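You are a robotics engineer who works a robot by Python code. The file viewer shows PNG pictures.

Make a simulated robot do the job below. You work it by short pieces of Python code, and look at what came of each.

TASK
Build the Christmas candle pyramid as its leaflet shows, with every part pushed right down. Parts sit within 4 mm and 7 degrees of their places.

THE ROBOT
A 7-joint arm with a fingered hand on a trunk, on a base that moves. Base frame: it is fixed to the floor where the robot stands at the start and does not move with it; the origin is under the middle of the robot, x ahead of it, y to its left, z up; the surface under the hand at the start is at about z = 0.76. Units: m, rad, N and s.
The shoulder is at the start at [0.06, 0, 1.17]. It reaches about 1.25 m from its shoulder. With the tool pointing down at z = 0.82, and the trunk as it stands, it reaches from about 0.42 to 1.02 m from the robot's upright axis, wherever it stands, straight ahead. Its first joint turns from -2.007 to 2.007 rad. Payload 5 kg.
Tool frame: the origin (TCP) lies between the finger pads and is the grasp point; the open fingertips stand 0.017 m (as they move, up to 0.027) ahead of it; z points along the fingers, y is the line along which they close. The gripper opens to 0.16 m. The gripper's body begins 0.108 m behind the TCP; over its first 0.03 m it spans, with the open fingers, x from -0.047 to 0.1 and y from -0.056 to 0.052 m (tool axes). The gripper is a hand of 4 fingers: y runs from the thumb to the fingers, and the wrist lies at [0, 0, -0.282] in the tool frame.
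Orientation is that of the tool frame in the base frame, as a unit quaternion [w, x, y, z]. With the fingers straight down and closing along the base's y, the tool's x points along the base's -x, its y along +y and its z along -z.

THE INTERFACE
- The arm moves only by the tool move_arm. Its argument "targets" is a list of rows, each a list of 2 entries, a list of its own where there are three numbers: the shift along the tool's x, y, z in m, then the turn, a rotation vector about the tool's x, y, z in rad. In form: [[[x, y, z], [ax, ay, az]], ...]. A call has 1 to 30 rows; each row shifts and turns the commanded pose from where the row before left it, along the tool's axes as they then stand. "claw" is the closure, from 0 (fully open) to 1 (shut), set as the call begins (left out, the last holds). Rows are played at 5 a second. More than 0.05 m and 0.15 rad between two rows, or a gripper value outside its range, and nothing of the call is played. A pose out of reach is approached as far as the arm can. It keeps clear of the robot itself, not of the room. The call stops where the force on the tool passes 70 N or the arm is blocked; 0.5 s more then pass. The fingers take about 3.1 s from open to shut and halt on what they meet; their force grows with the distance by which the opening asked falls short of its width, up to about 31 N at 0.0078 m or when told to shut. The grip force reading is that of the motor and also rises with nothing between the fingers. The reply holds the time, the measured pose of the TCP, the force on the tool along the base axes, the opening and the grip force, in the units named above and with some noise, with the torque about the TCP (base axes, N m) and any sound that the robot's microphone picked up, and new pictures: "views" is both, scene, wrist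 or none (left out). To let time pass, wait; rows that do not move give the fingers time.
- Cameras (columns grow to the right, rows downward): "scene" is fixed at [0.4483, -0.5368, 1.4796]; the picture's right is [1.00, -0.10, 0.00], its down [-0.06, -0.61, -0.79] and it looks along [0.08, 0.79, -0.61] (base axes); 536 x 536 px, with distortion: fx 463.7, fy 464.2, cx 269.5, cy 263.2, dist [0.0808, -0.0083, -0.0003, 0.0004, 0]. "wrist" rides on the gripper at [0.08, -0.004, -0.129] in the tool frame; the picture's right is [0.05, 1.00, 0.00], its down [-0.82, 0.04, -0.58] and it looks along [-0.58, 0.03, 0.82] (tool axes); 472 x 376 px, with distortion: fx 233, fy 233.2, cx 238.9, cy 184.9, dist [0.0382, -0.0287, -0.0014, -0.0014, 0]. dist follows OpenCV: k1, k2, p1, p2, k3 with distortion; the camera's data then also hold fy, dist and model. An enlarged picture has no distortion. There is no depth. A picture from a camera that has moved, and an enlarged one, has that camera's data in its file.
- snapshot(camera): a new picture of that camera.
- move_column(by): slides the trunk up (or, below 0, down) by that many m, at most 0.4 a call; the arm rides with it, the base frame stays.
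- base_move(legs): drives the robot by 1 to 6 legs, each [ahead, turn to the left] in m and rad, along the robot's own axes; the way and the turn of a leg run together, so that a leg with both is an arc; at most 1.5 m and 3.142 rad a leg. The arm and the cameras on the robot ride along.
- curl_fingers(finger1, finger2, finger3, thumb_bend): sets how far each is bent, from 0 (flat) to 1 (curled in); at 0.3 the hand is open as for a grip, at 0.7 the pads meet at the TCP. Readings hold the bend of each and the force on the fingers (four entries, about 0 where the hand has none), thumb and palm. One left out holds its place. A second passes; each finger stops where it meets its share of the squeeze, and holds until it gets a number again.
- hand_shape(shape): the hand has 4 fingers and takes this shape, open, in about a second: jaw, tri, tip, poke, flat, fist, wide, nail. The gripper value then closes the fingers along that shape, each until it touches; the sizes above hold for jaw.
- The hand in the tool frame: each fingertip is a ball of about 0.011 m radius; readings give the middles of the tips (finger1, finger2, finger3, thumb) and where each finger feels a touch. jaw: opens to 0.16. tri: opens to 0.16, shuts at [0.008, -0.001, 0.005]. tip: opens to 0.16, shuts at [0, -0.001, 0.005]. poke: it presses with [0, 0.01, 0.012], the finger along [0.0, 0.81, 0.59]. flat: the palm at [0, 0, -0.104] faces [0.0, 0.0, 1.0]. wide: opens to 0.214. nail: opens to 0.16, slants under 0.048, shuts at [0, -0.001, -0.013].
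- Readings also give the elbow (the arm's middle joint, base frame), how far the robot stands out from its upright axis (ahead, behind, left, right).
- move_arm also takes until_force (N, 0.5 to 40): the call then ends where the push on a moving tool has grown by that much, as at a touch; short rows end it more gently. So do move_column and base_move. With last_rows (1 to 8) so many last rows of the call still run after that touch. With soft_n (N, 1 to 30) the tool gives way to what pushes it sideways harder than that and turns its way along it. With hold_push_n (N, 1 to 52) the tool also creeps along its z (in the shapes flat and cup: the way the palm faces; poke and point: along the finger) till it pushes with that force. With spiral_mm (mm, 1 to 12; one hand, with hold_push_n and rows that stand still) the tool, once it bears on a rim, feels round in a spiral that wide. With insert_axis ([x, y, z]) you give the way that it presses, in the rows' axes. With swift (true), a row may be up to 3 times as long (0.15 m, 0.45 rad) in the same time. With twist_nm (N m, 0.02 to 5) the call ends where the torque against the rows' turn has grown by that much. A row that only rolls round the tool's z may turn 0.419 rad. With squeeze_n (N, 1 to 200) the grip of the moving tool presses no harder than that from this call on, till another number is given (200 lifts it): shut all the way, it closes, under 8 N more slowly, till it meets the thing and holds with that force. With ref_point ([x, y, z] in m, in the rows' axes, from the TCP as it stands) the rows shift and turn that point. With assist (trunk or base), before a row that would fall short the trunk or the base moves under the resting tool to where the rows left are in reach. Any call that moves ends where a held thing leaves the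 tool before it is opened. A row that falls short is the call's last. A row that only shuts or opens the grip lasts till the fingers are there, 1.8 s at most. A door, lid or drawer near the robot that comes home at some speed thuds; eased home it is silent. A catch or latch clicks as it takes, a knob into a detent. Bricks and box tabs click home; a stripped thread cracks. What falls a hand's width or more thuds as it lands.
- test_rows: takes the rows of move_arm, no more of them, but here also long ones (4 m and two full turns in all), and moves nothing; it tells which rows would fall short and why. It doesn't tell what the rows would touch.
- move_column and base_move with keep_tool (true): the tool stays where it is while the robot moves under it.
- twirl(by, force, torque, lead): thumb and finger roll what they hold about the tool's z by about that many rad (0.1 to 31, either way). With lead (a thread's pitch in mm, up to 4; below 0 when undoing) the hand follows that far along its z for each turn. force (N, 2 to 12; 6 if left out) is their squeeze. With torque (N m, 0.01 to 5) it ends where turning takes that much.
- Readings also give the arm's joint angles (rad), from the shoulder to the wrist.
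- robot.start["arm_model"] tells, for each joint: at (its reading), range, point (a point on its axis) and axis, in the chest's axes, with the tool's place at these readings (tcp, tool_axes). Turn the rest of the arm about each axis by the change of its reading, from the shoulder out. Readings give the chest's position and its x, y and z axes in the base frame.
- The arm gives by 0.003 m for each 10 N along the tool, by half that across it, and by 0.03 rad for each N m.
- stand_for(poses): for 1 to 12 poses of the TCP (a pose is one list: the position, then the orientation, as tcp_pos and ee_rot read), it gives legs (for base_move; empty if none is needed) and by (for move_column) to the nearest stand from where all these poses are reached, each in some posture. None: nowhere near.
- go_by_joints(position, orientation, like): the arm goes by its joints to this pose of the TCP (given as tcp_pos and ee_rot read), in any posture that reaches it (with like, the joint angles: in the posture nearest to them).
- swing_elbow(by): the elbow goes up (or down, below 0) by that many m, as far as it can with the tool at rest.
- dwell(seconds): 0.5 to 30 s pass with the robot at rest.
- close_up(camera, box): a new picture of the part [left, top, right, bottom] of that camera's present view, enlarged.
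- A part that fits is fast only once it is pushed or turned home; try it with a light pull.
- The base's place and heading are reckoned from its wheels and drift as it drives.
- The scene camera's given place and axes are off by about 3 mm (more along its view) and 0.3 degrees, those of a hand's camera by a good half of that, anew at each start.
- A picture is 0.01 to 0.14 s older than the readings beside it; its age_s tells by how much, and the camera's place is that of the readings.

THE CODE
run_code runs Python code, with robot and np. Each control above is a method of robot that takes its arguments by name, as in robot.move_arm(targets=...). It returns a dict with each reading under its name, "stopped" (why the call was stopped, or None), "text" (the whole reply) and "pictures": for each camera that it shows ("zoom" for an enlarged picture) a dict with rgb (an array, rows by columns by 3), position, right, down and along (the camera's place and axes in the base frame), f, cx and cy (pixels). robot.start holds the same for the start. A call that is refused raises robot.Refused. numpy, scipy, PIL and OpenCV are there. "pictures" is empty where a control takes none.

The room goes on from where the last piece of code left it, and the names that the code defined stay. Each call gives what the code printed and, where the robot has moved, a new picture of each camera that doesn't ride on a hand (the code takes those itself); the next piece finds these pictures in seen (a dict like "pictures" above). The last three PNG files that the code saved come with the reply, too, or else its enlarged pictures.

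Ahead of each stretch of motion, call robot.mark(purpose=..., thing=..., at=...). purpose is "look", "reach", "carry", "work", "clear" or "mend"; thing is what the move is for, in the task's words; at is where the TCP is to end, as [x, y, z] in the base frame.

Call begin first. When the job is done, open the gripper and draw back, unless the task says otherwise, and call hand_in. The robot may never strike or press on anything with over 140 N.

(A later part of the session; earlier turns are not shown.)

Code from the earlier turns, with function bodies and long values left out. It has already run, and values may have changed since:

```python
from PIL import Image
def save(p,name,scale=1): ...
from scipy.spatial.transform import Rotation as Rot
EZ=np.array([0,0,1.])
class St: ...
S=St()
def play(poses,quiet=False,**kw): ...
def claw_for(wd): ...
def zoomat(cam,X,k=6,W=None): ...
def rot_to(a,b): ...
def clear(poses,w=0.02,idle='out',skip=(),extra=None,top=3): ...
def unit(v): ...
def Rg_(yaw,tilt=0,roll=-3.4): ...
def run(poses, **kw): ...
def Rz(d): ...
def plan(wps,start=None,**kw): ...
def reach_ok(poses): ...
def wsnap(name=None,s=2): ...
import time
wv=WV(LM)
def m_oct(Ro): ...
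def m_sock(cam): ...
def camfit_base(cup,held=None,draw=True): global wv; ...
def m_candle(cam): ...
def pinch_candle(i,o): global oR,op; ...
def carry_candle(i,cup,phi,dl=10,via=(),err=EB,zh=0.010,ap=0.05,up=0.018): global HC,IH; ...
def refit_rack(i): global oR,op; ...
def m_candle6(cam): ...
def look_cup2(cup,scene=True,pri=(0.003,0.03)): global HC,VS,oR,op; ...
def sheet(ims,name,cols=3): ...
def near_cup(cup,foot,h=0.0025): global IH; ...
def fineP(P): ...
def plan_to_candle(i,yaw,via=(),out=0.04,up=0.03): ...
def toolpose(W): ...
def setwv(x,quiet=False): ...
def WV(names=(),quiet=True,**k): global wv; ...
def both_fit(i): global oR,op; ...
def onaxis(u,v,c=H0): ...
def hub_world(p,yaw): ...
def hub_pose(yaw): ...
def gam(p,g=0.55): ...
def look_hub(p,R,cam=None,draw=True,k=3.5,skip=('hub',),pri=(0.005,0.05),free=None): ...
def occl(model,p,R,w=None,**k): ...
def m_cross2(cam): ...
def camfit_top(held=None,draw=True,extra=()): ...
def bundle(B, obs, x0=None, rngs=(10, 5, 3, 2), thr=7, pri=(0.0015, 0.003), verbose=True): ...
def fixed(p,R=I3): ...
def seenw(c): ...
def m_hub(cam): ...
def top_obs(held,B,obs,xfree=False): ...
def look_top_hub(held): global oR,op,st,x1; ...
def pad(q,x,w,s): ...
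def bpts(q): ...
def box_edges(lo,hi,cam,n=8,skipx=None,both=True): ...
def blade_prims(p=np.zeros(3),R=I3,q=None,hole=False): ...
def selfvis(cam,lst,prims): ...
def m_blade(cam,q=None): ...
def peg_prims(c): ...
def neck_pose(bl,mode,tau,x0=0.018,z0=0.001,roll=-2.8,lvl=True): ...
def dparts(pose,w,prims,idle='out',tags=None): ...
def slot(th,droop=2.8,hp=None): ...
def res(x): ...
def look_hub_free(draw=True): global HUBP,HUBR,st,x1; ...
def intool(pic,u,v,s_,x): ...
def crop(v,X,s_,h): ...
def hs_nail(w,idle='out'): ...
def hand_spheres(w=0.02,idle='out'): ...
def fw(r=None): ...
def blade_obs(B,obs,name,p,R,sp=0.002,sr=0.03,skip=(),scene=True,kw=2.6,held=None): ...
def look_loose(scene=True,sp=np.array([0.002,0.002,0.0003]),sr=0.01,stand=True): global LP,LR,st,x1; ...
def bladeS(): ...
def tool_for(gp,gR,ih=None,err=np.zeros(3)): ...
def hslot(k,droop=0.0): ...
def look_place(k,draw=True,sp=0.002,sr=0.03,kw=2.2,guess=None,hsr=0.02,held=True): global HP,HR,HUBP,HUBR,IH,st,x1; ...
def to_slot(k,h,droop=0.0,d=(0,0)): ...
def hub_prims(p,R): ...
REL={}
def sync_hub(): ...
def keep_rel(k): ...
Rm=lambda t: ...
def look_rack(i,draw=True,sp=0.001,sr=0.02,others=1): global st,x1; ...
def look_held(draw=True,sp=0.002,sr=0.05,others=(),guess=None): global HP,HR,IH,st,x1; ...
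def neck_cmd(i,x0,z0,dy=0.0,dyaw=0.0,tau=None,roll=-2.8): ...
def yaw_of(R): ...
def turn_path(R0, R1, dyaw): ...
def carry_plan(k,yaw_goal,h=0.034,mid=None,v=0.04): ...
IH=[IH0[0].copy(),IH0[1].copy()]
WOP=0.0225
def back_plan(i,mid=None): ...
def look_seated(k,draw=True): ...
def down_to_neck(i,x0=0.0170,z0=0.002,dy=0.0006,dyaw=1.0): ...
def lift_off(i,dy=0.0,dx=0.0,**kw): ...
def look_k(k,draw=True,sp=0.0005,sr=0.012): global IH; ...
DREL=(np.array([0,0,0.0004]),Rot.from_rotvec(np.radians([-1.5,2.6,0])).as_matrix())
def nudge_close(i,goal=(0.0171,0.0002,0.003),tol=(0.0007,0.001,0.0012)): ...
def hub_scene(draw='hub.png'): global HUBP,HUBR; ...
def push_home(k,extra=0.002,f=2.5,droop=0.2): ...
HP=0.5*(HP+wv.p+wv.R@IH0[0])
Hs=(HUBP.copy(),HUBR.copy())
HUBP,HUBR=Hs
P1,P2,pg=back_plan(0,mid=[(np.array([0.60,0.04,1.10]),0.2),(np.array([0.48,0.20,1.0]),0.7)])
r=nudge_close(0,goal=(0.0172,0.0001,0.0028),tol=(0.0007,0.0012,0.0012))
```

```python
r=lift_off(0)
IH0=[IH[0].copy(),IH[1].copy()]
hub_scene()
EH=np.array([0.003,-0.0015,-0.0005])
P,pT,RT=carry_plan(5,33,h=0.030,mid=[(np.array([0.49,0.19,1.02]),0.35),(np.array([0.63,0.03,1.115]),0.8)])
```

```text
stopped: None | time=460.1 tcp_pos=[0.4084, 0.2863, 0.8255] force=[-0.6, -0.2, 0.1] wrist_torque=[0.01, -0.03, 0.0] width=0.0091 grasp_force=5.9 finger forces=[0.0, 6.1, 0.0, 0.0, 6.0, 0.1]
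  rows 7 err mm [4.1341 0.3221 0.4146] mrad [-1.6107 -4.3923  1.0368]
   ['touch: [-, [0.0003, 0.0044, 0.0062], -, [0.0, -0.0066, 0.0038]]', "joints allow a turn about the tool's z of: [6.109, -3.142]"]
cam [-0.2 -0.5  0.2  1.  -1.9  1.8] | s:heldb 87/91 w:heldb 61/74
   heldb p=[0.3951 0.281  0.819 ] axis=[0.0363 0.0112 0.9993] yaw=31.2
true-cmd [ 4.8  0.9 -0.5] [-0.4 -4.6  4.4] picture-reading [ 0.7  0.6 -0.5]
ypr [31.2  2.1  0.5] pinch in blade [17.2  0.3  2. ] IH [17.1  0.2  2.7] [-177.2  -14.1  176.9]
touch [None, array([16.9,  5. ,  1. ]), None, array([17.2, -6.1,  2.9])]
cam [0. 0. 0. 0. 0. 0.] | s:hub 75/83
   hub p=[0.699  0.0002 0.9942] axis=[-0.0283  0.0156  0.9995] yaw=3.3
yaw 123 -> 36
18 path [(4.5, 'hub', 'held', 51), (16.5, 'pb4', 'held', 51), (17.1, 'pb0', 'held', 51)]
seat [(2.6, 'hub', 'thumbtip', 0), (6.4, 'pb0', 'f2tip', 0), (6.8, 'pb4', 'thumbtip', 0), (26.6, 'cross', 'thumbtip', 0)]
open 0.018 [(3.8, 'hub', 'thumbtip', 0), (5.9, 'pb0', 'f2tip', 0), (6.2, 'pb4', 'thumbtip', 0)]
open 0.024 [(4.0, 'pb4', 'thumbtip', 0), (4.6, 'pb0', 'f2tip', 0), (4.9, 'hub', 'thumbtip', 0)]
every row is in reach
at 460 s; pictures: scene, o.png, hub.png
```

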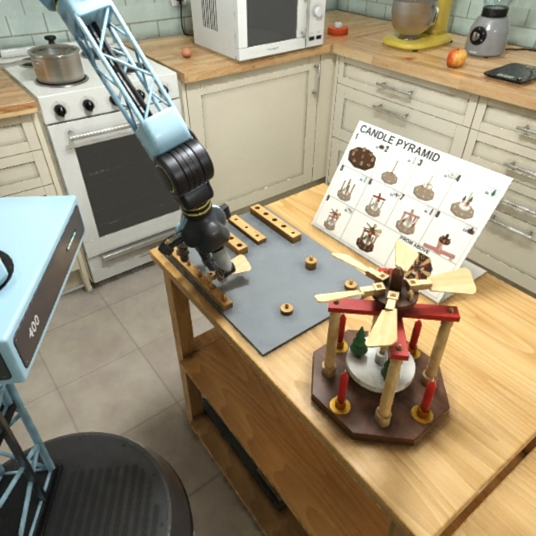

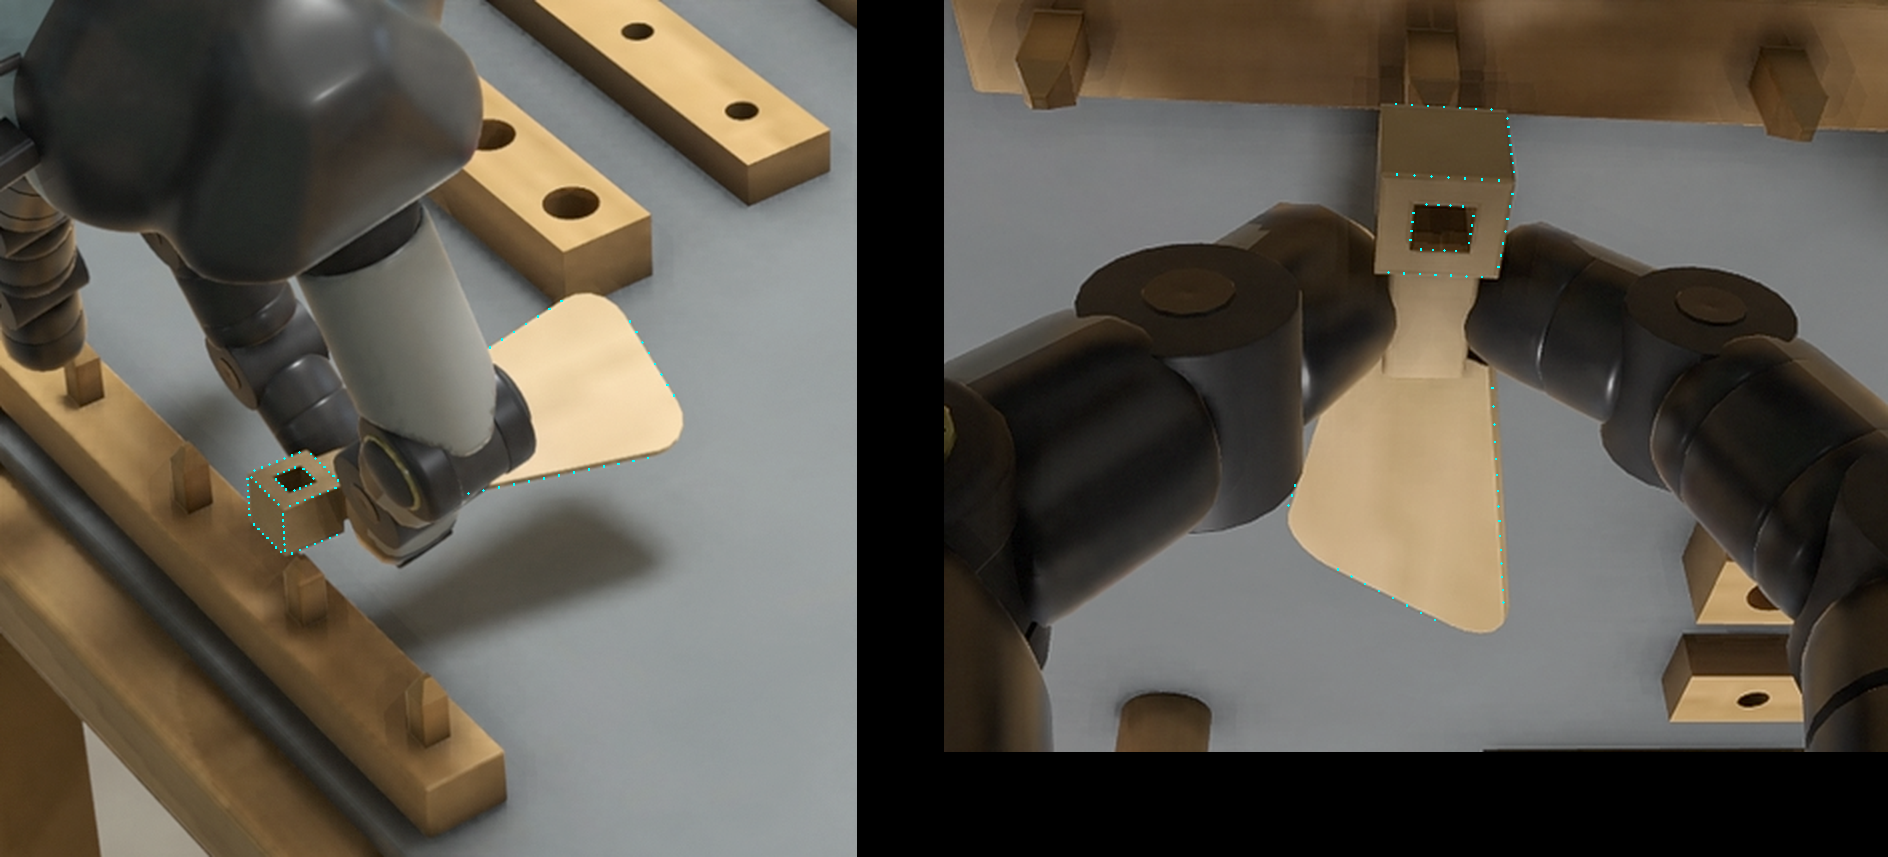

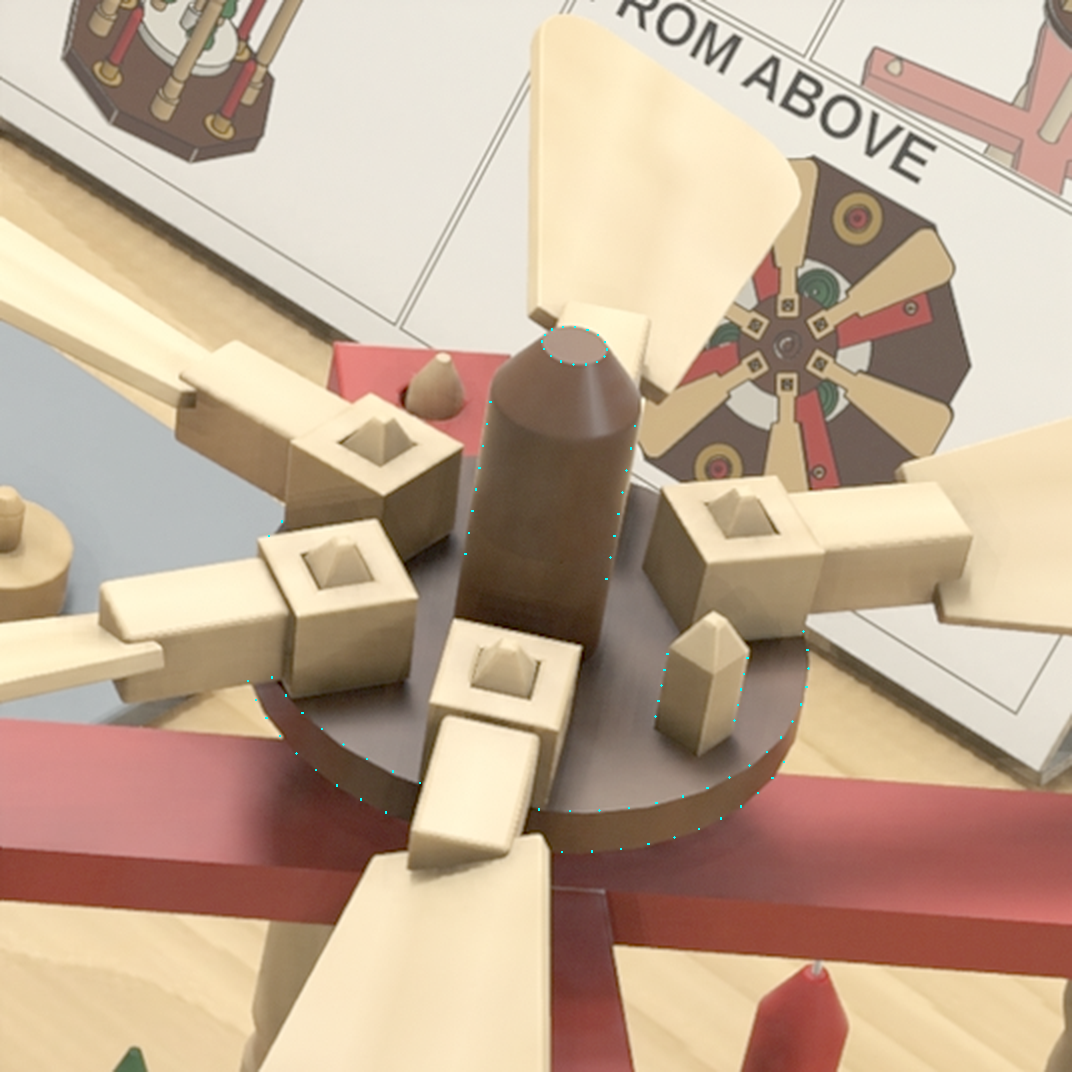

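```python
rad=hslot(5)[1][:,0]*[1,1,0]; dy=(yaw_of(RT)-yaw_of(S.R)+180)%360-180; Rm=turn_path(S.R,RT,dy)
wps=[(S.p+[0.01,0,0.05],Rm(0.02)),(np.array([0.49,0.19,1.02]),Rm(0.35)),(np.array([0.64,0.02,1.12]),Rm(0.8)),(pT+0.012*rad+[0,0,0.085],RT),(pT+0.004*rad+[0,0,0.05],RT),(pT+[0,0,0.031],RT)]
P=plan(wps,blend=0.04,v=0.038,w=0.14)
c=clear(fineP(P[:-2]),w=fw(),idle='both',extra=bladeS(),top=3); print(len(P),c,reach_ok(P)); assert c[0][0]>8
robot.mark(purpose='carry',thing='blade',at=(pT+EH).round(4).tolist())
r=run(P); time.sleep(0.4); print(r['joint angles'])
look_k(5)
```

```text
19 [(24.0, 'pegs', 'held', 0), (26.2, 'pb2', 'held', 24), (30.8, 'hub', 'held', 48)] every row is in reach
stopped: None | time=464.4 tcp_pos=[0.7219, -0.0387, 1.0396] force=[-0.4, -0.6, 1.2] wrist_torque=[0.01, -0.02, 0.0] width=0.0087 grasp_force=6.0 finger forces=[0.0, 6.6, 0.1, 0.0, 6.6, 0.0]
  rows 19 err mm [ 3.6987 -0.7458 -0.4173] mrad [ 2.1266  2.5591 -6.5282]
   ['touch: [-, [-0.0003, 0.0055, 0.0065], -, [0.0002, -0.0063, 0.0038]]', "joints allow a turn about the tool's z of: [1.396, -5.236]"]
[-0.962, 1.023, -1.442, 1.916, -2.03, -1.019, 1.665]
cam [-0.5  0.5  1.   1.4  1.7 -1.5] | w:cross 8/8 w:cross 8/13 s:hub 38/39 w:hub 33/48 s:heldb 32/37 w:heldb 75/77
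   disc p=[0.7009 0.0007 0.8282] axis=[0. 0. 1.] yaw=0.0
   hub p=[0.6995 0.0013 0.9933] axis=[-0.0321  0.0106  0.9994] yaw=3.4
   heldb p=[ 0.7134 -0.0211  1.0336] axis=[-0.0044  0.0094  0.9999] yaw=-56.5
true-cmd [ 2.7 -0.9 -0.7] [-0.2  3.3 -5.9] picture-reading [-1.2  1.2 -0.2]
blade in slot frame mm [ 0.37  0.05 32.62] rot deg xyz [-1.29  0.93  0.13] IH [17.1  0.2  2.7] [-177.2  -14.1  176.9]
  in hand now [17.3  0.5  1.9] [-177.8  -14.5  176.3]
  by rack IH [ 0.77 -0.22 31.81] [-0.51  0.47 -0.46]
at 464 s; pictures: scene, o.png
```

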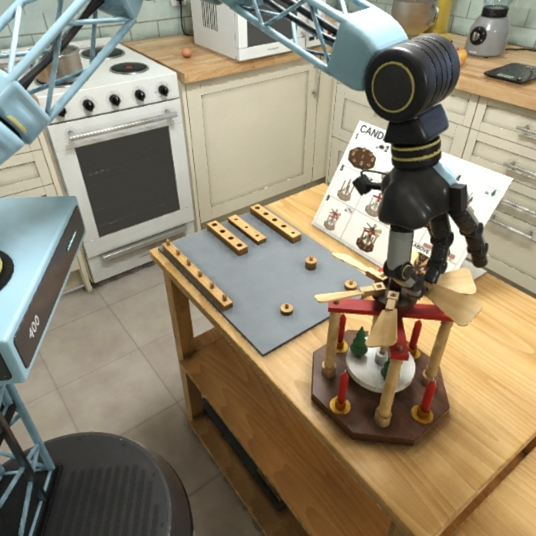

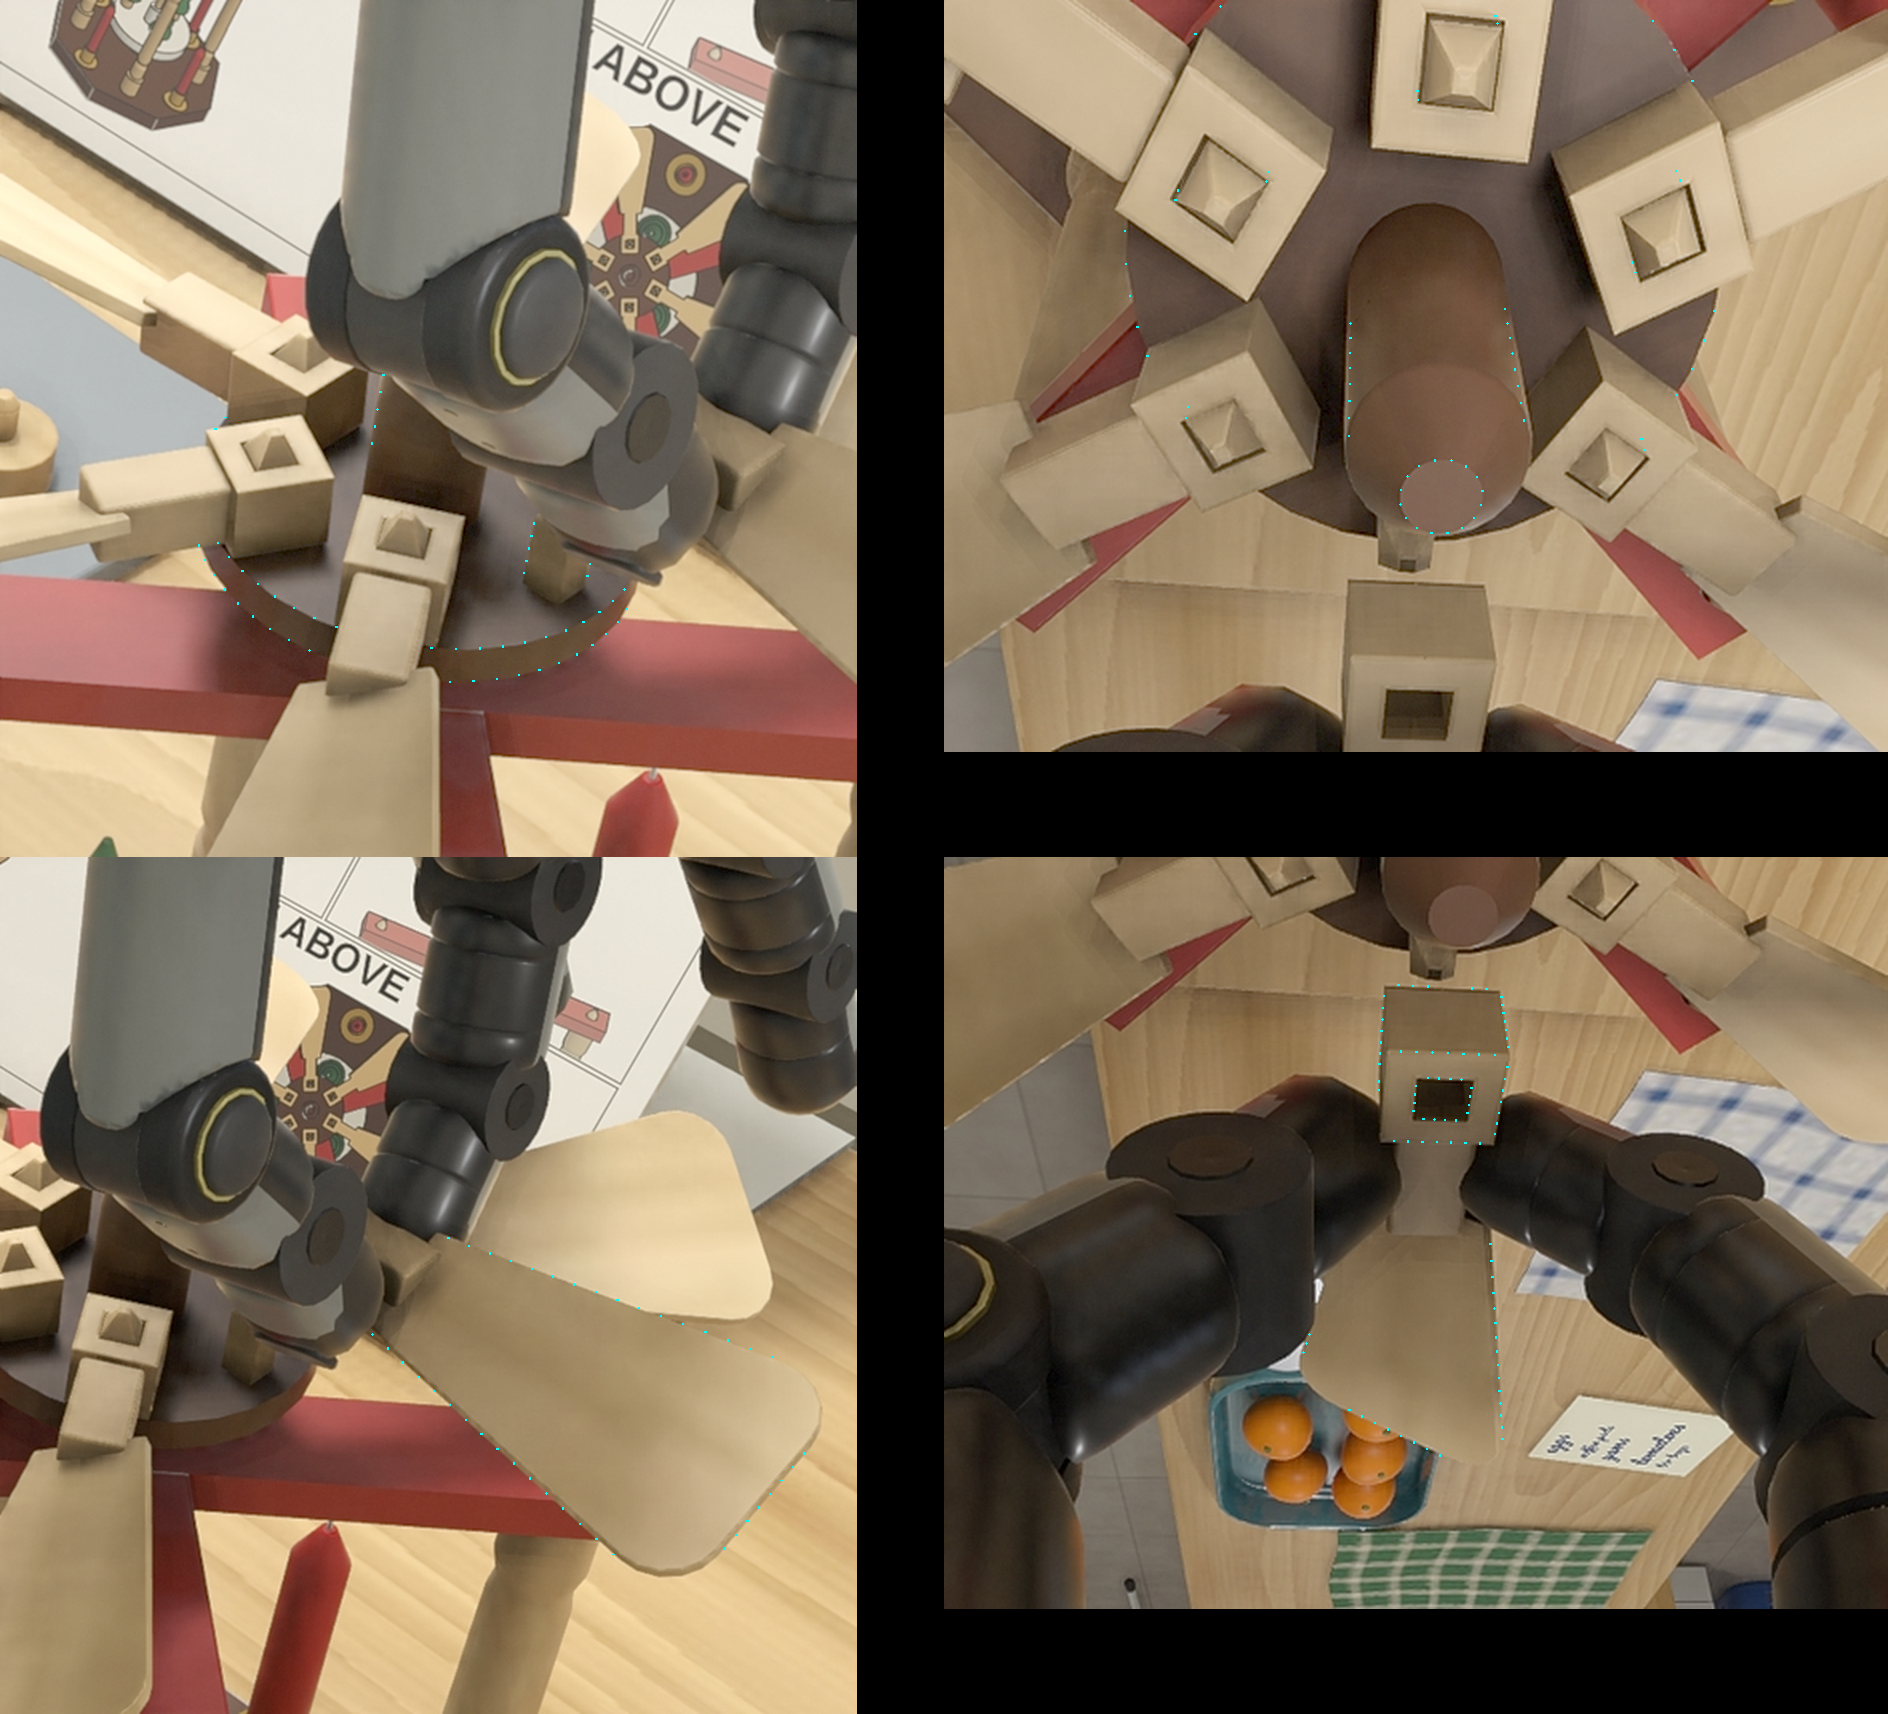

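```python
HP=0.5*(HP+wv.p+wv.R@IH0[0])
r=push_home(5,extra=0.004,droop=1.0)
HUBR=Rot.from_rotvec([0.015,0.005,0]).as_matrix()@Rz(3.3)
look_k(5,sp=0.001,sr=0.02)
```

```text
stopped: stopped in row 12: the force on the tool changed by as much as was asked; the commanded pose now lies on the row's line, as far along as the tool got | time=467.4 tcp_pos=[0.7224, -0.0391, 1.005] force=[1.7, -0.5, 1.6] wrist_torque=[0.06, 0.04, -0.02] width=0.0092 grasp_force=8.9 finger forces=[0.1, 8.0, 0.0, 0.0, 8.0, 0.0]
  rows 12 err mm [ 3.4306 -1.176   1.2077] mrad [-2.6378 -1.7753 -2.7662]
   ['mean force: [-0.16, -0.48, 2.26]', 'touch: [-, [-0.0005, 0.0049, 0.0053], -, [-0.0001, -0.008, 0.0041]]', "joints allow a turn about the tool's z of: [1.396, -5.236]", "stopped in row 12: the force on the tool changed by as much as was asked; the commanded pose now lies on the row's line, as far along as the tool got"]
  cmd now [ 0.7202 -0.0338  1.0044] t 0.0
cam [-1.  -0.3  0.2 -0.5  0.8 -0.6] | w:cross 4/4 w:cross 3/3 s:hub 18/22 w:hub 27/44 s:heldb 24/36 w:heldb 18/24
   disc p=[0.7009 0.0007 0.8282] axis=[0. 0. 1.] yaw=0.0
   hub p=[0.6992 0.0016 0.9931] axis=[ 0.0008 -0.0134  0.9999] yaw=3.2
   heldb p=[ 0.7152 -0.0206  0.9967] axis=[-0.0225 -0.0217  0.9995] yaw=-57.4
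true-cmd [ 2.8 -0.9 -0.8] [-2.6  0.3 -0.4] picture-reading [ 0.3  0.9 -1.5]
blade in slot frame mm [ 0.28  1.26 -3.14] rot deg xyz [ 1.38 -0.33 -0.63] IH [17.1  0.2  2.7] [-177.2  -14.1  176.9]
  in hand now [17.3  1.3  2.5] [-176.5  -15.5  176.4]
  by rack IH [ 0.61  0.1  -3.42] [ 1.67 -1.85 -0.05]
at 467 s; pictures: scene, o.png
```

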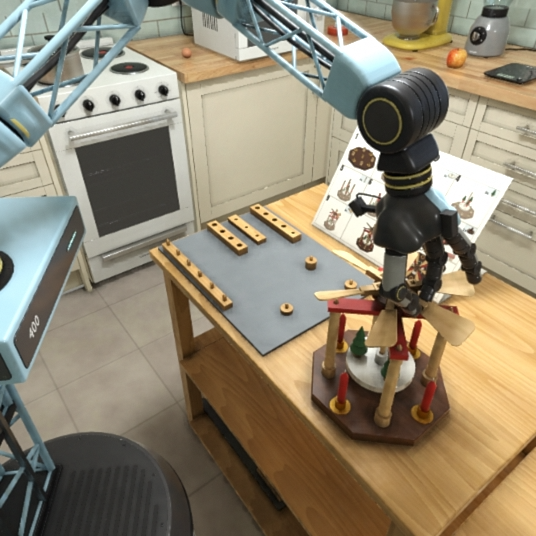

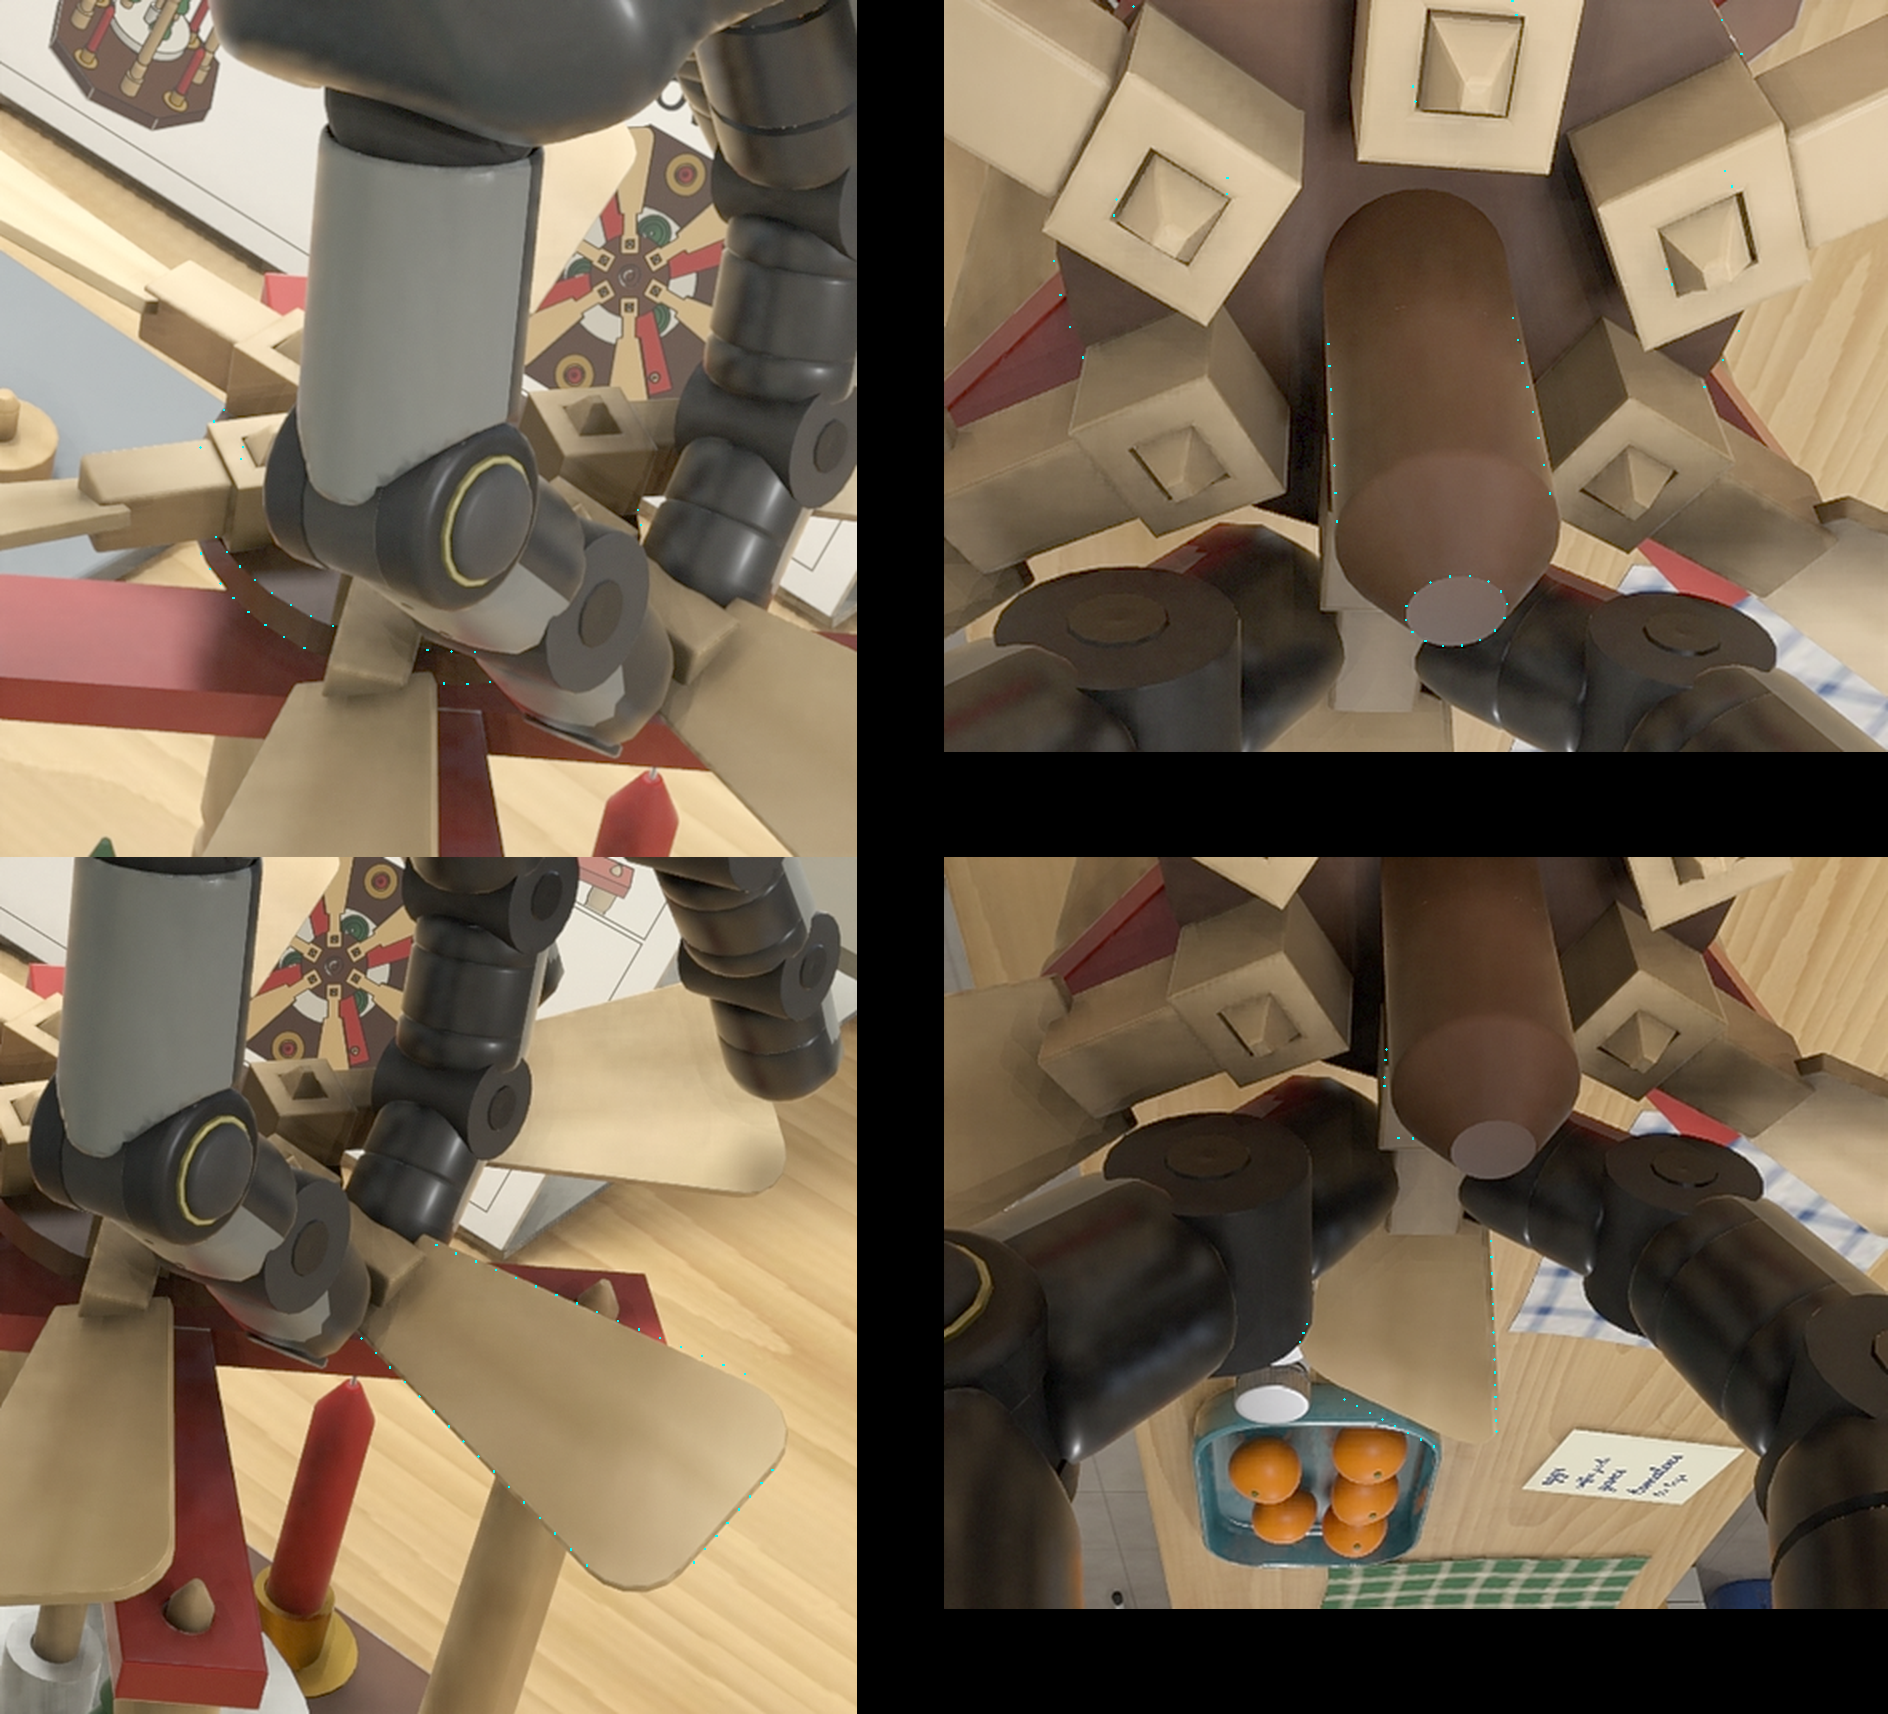

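```python
REL[5]=DREL; sync_hub()
p0=S.p.copy(); out=unit((wv.p-HUBP)*[1,1,0]); up=EZ
P1=[(p0+up*0.0008,S.R),(p0+up*0.001,S.R),(p0+up*0.002,S.R),(p0+up*0.007+0.0003*out,S.R),(p0+up*0.018+0.0006*out,S.R),(p0+up*0.038+0.002*out,S.R),(p0+up*0.062+0.002*out,S.R),(p0+up*0.08+0.002*out,S.R)]
c=clear([(p_+wv.err,R_) for p_,R_ in fineP(P1)],w=0.0225,idle='both',top=4); print(c,reach_ok(P1)); assert c[0][0]>0.5
robot.mark(purpose='clear',thing='blade',at=P1[-1][0].round(4).tolist())
r=play(P1,claw=claw_for(0.0215)); time.sleep(0.4); assert not r['stopped']
look_seated(5)
w=wsnap('w.png',2)
```

```text
[(1.8, 'pb5', 'thumbtip', 0), (2.9, 'pb4', 'thumb', 0), (3.2, 'hub', 'thumbtip', 0), (4.6, 'pb0', 'f2tip', 0)] every row is in reach
stopped: None | time=470.3 tcp_pos=[0.7231, -0.0387, 1.0855] force=[0.8, 0.3, -0.2] wrist_torque=[-0.02, 0.0, 0.0] width=0.0219 grasp_force=0.1 finger forces=[0.1, 0.0, 0.0, 0.1, 0.0, 0.0]
  rows 8 err mm [3.0288 0.8975 1.7077] mrad [-2.6378 -1.7753 -2.7662]
   ["joints allow a turn about the tool's z of: [1.396, -5.236]"]
cam [-1.3 -0.8 -0.6 -0.5  4.1  1.5] | w:cross 11/12 w:cross 15/15 s:hub 58/62 w:hub 29/44 s:heldb 103/118 w:heldb 63/76
   hub p=[ 0.7001 -0.0012  0.9937] axis=[ 0.0096 -0.0269  0.9996] yaw=3.5
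   heldb p=[ 0.7151 -0.0237  1.0001] axis=[ 0.0305 -0.0643  0.9975] yaw=-56.8
true-cmd [ 3.2 -0.   0.9] [-5.1  2.5 -1.8] picture-reading [ 2.2 -0.5 -0.4]
blade in slot frame mm [-0.21  0.15  0.17] rot deg xyz [ 0.18  2.45 -0.29] IH [17.1  0.2  2.7] [-177.2  -14.1  176.9]
at 470 s; pictures: scene, o.png, w.png
```

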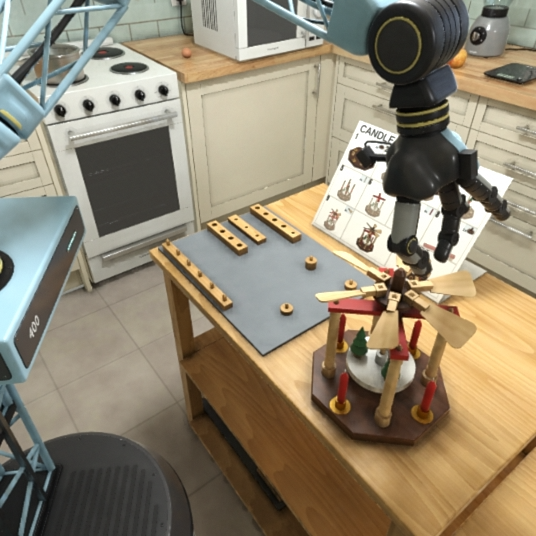

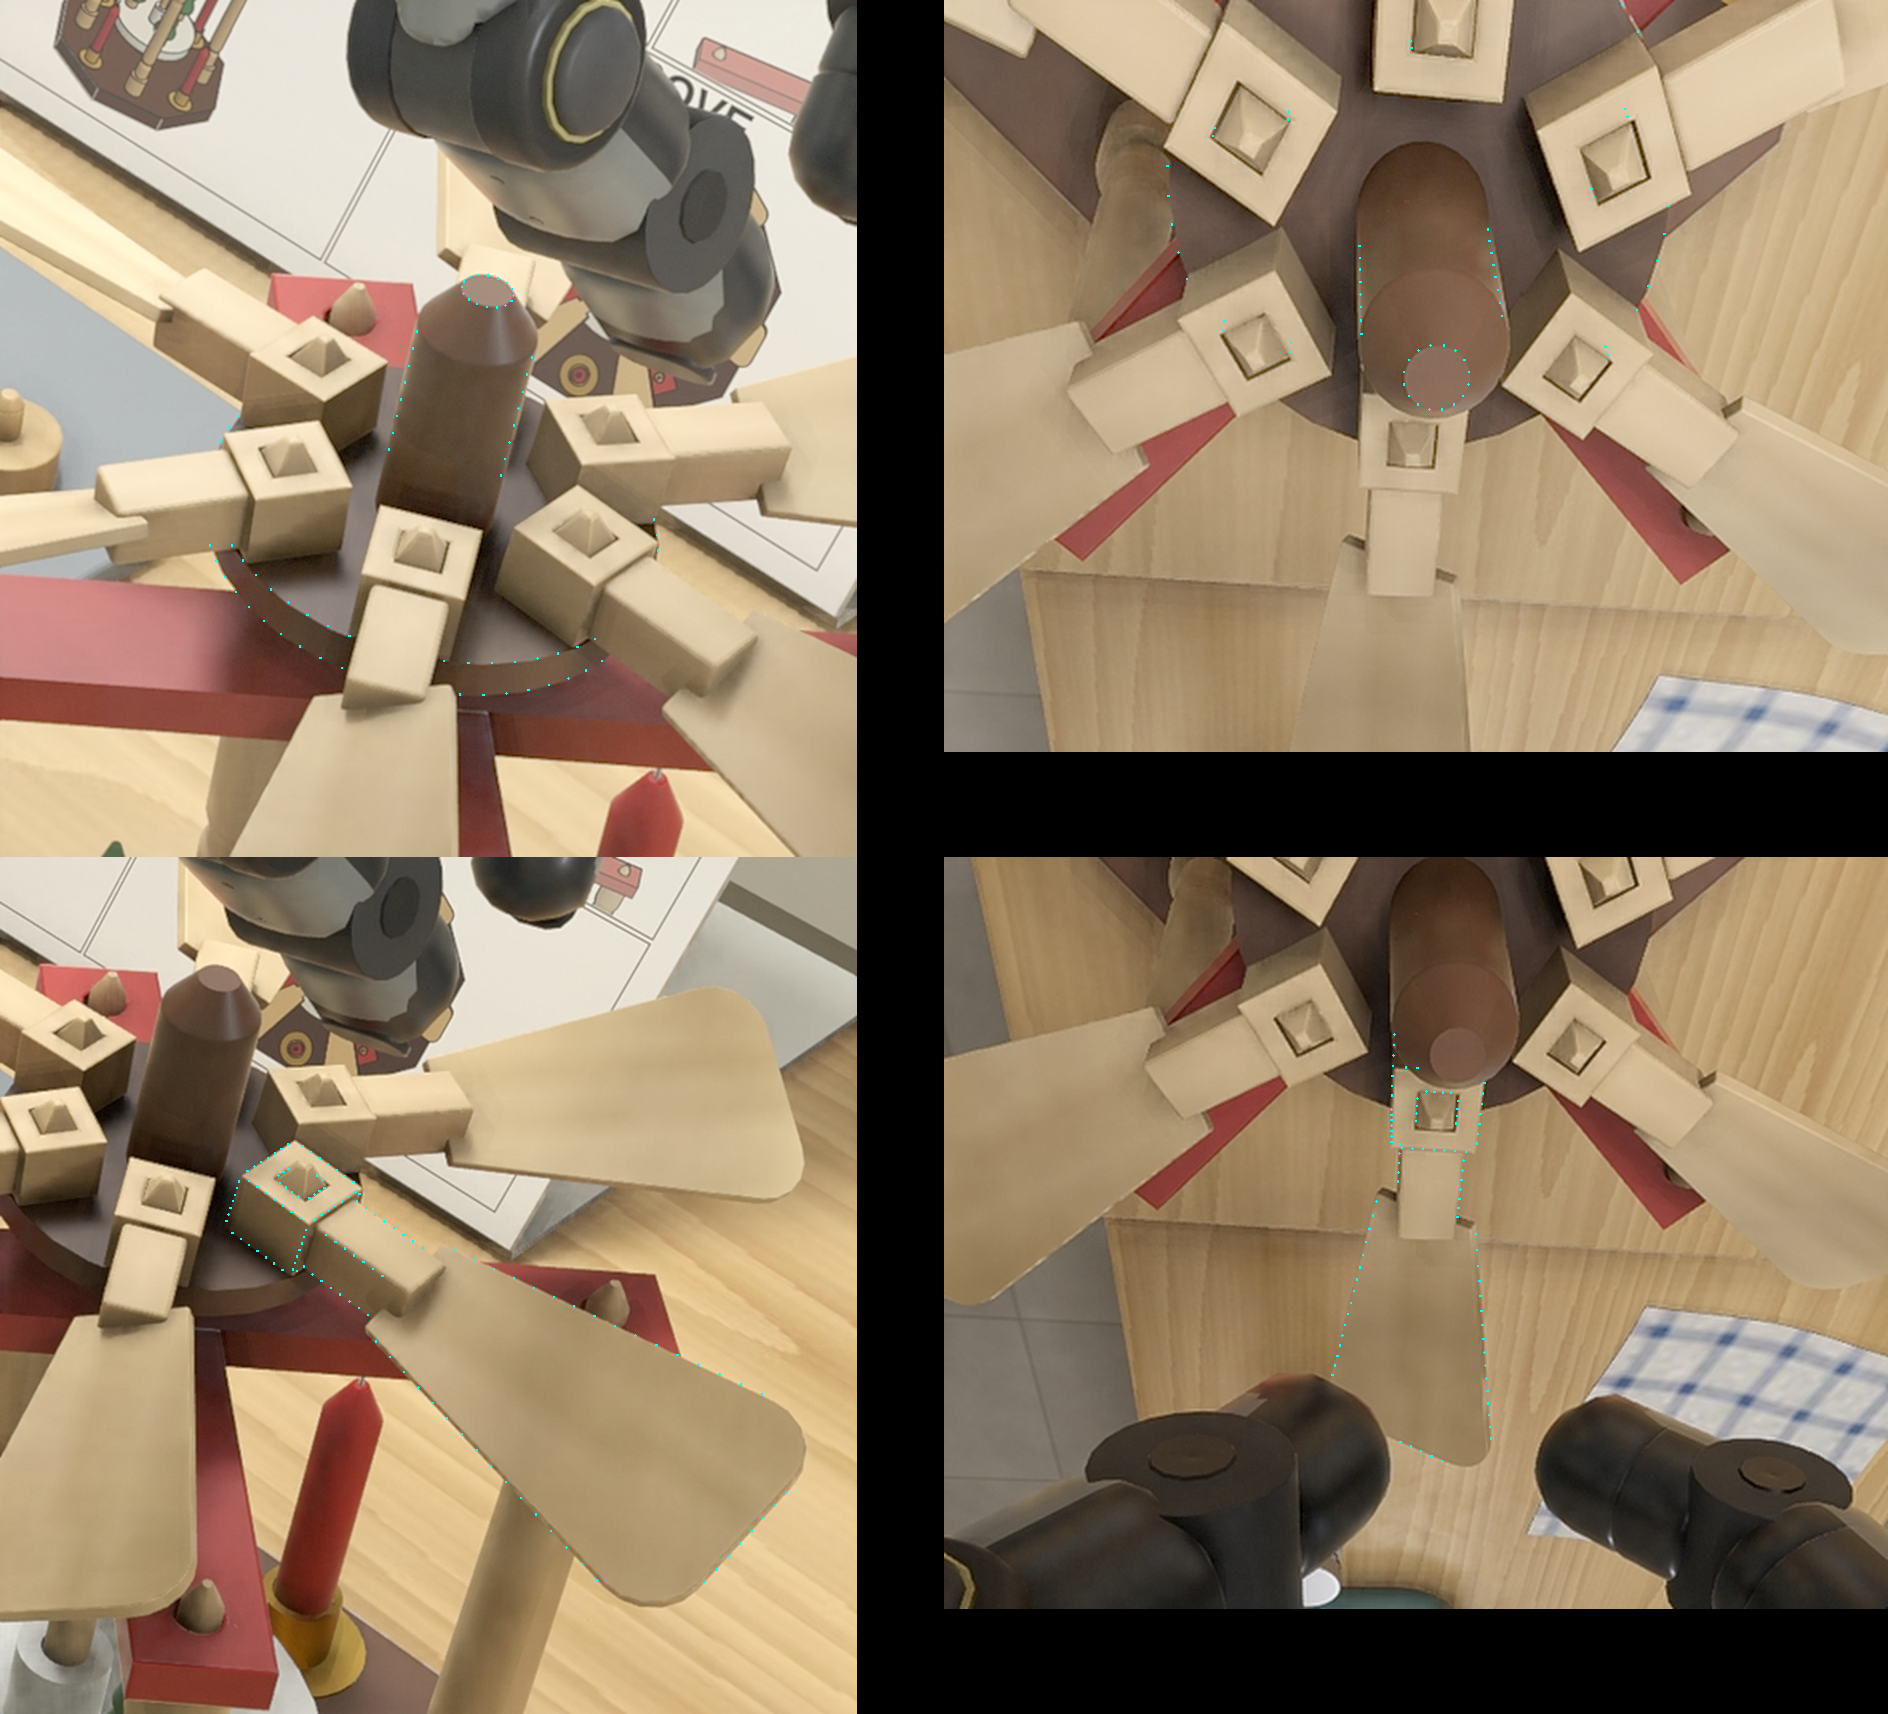

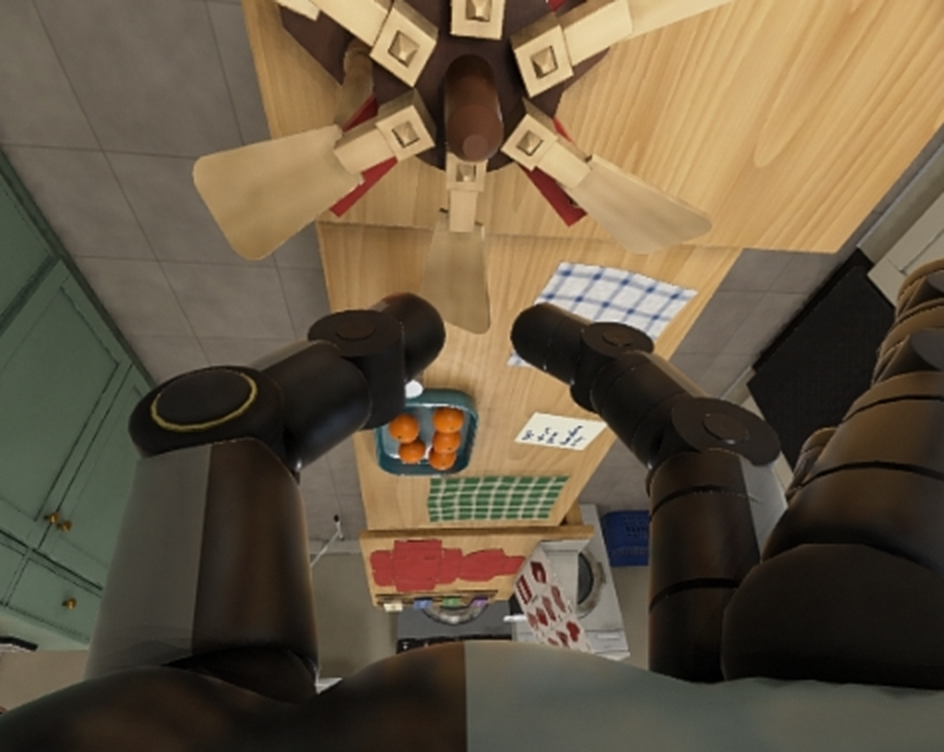

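```python
Rf=Rg_(36,12,-2.8); pf=np.array([0.55,0.20,1.14])
P=plan([(S.p+[-0.01,0.015,0.05],S.R),(pf,Rf)],blend=0.04,v=0.03)
c=clear(fineP(P),w=0.16,idle='both',top=2); print(len(P),c,reach_ok(P)); assert c[0][0]>20
robot.mark(purpose='clear',thing='candle pyramid',at=pf.tolist())
r=run(P,claw=0.0); time.sleep(0.6); print(r['width'])
WV()
cP=np.array([0.7,0,0.89])
a=zoomat('scene',cP,2.4); b=zoomat('wrist',cP,1.9,wv.W)
save(a,'fs.png',2); save(b,'fw.png',2.5)
```

```text
13 [(72.4, 'pb4', 'thumbtip', 0), (78.0, 'pb0', 'f2tip', 0)] every row is in reach
stopped: None | time=473.4 tcp_pos=[0.5543, 0.1967, 1.1388] force=[-1.4, 0.7, 0.4] wrist_torque=[0.02, -0.01, 0.02] width=0.1601 grasp_force=0.0 finger forces=[0.1, 0.0, 0.0, 0.0, 0.0, 0.1]
  rows 13 err mm [ 4.4917  0.056  -0.5944] mrad [-2.2064 -1.0687 -4.3817]
   ["joints allow a turn about the tool's z of: [1.222, -5.585]"]
0.1601
at 473 s; pictures: scene, fs.png, fw.png
```

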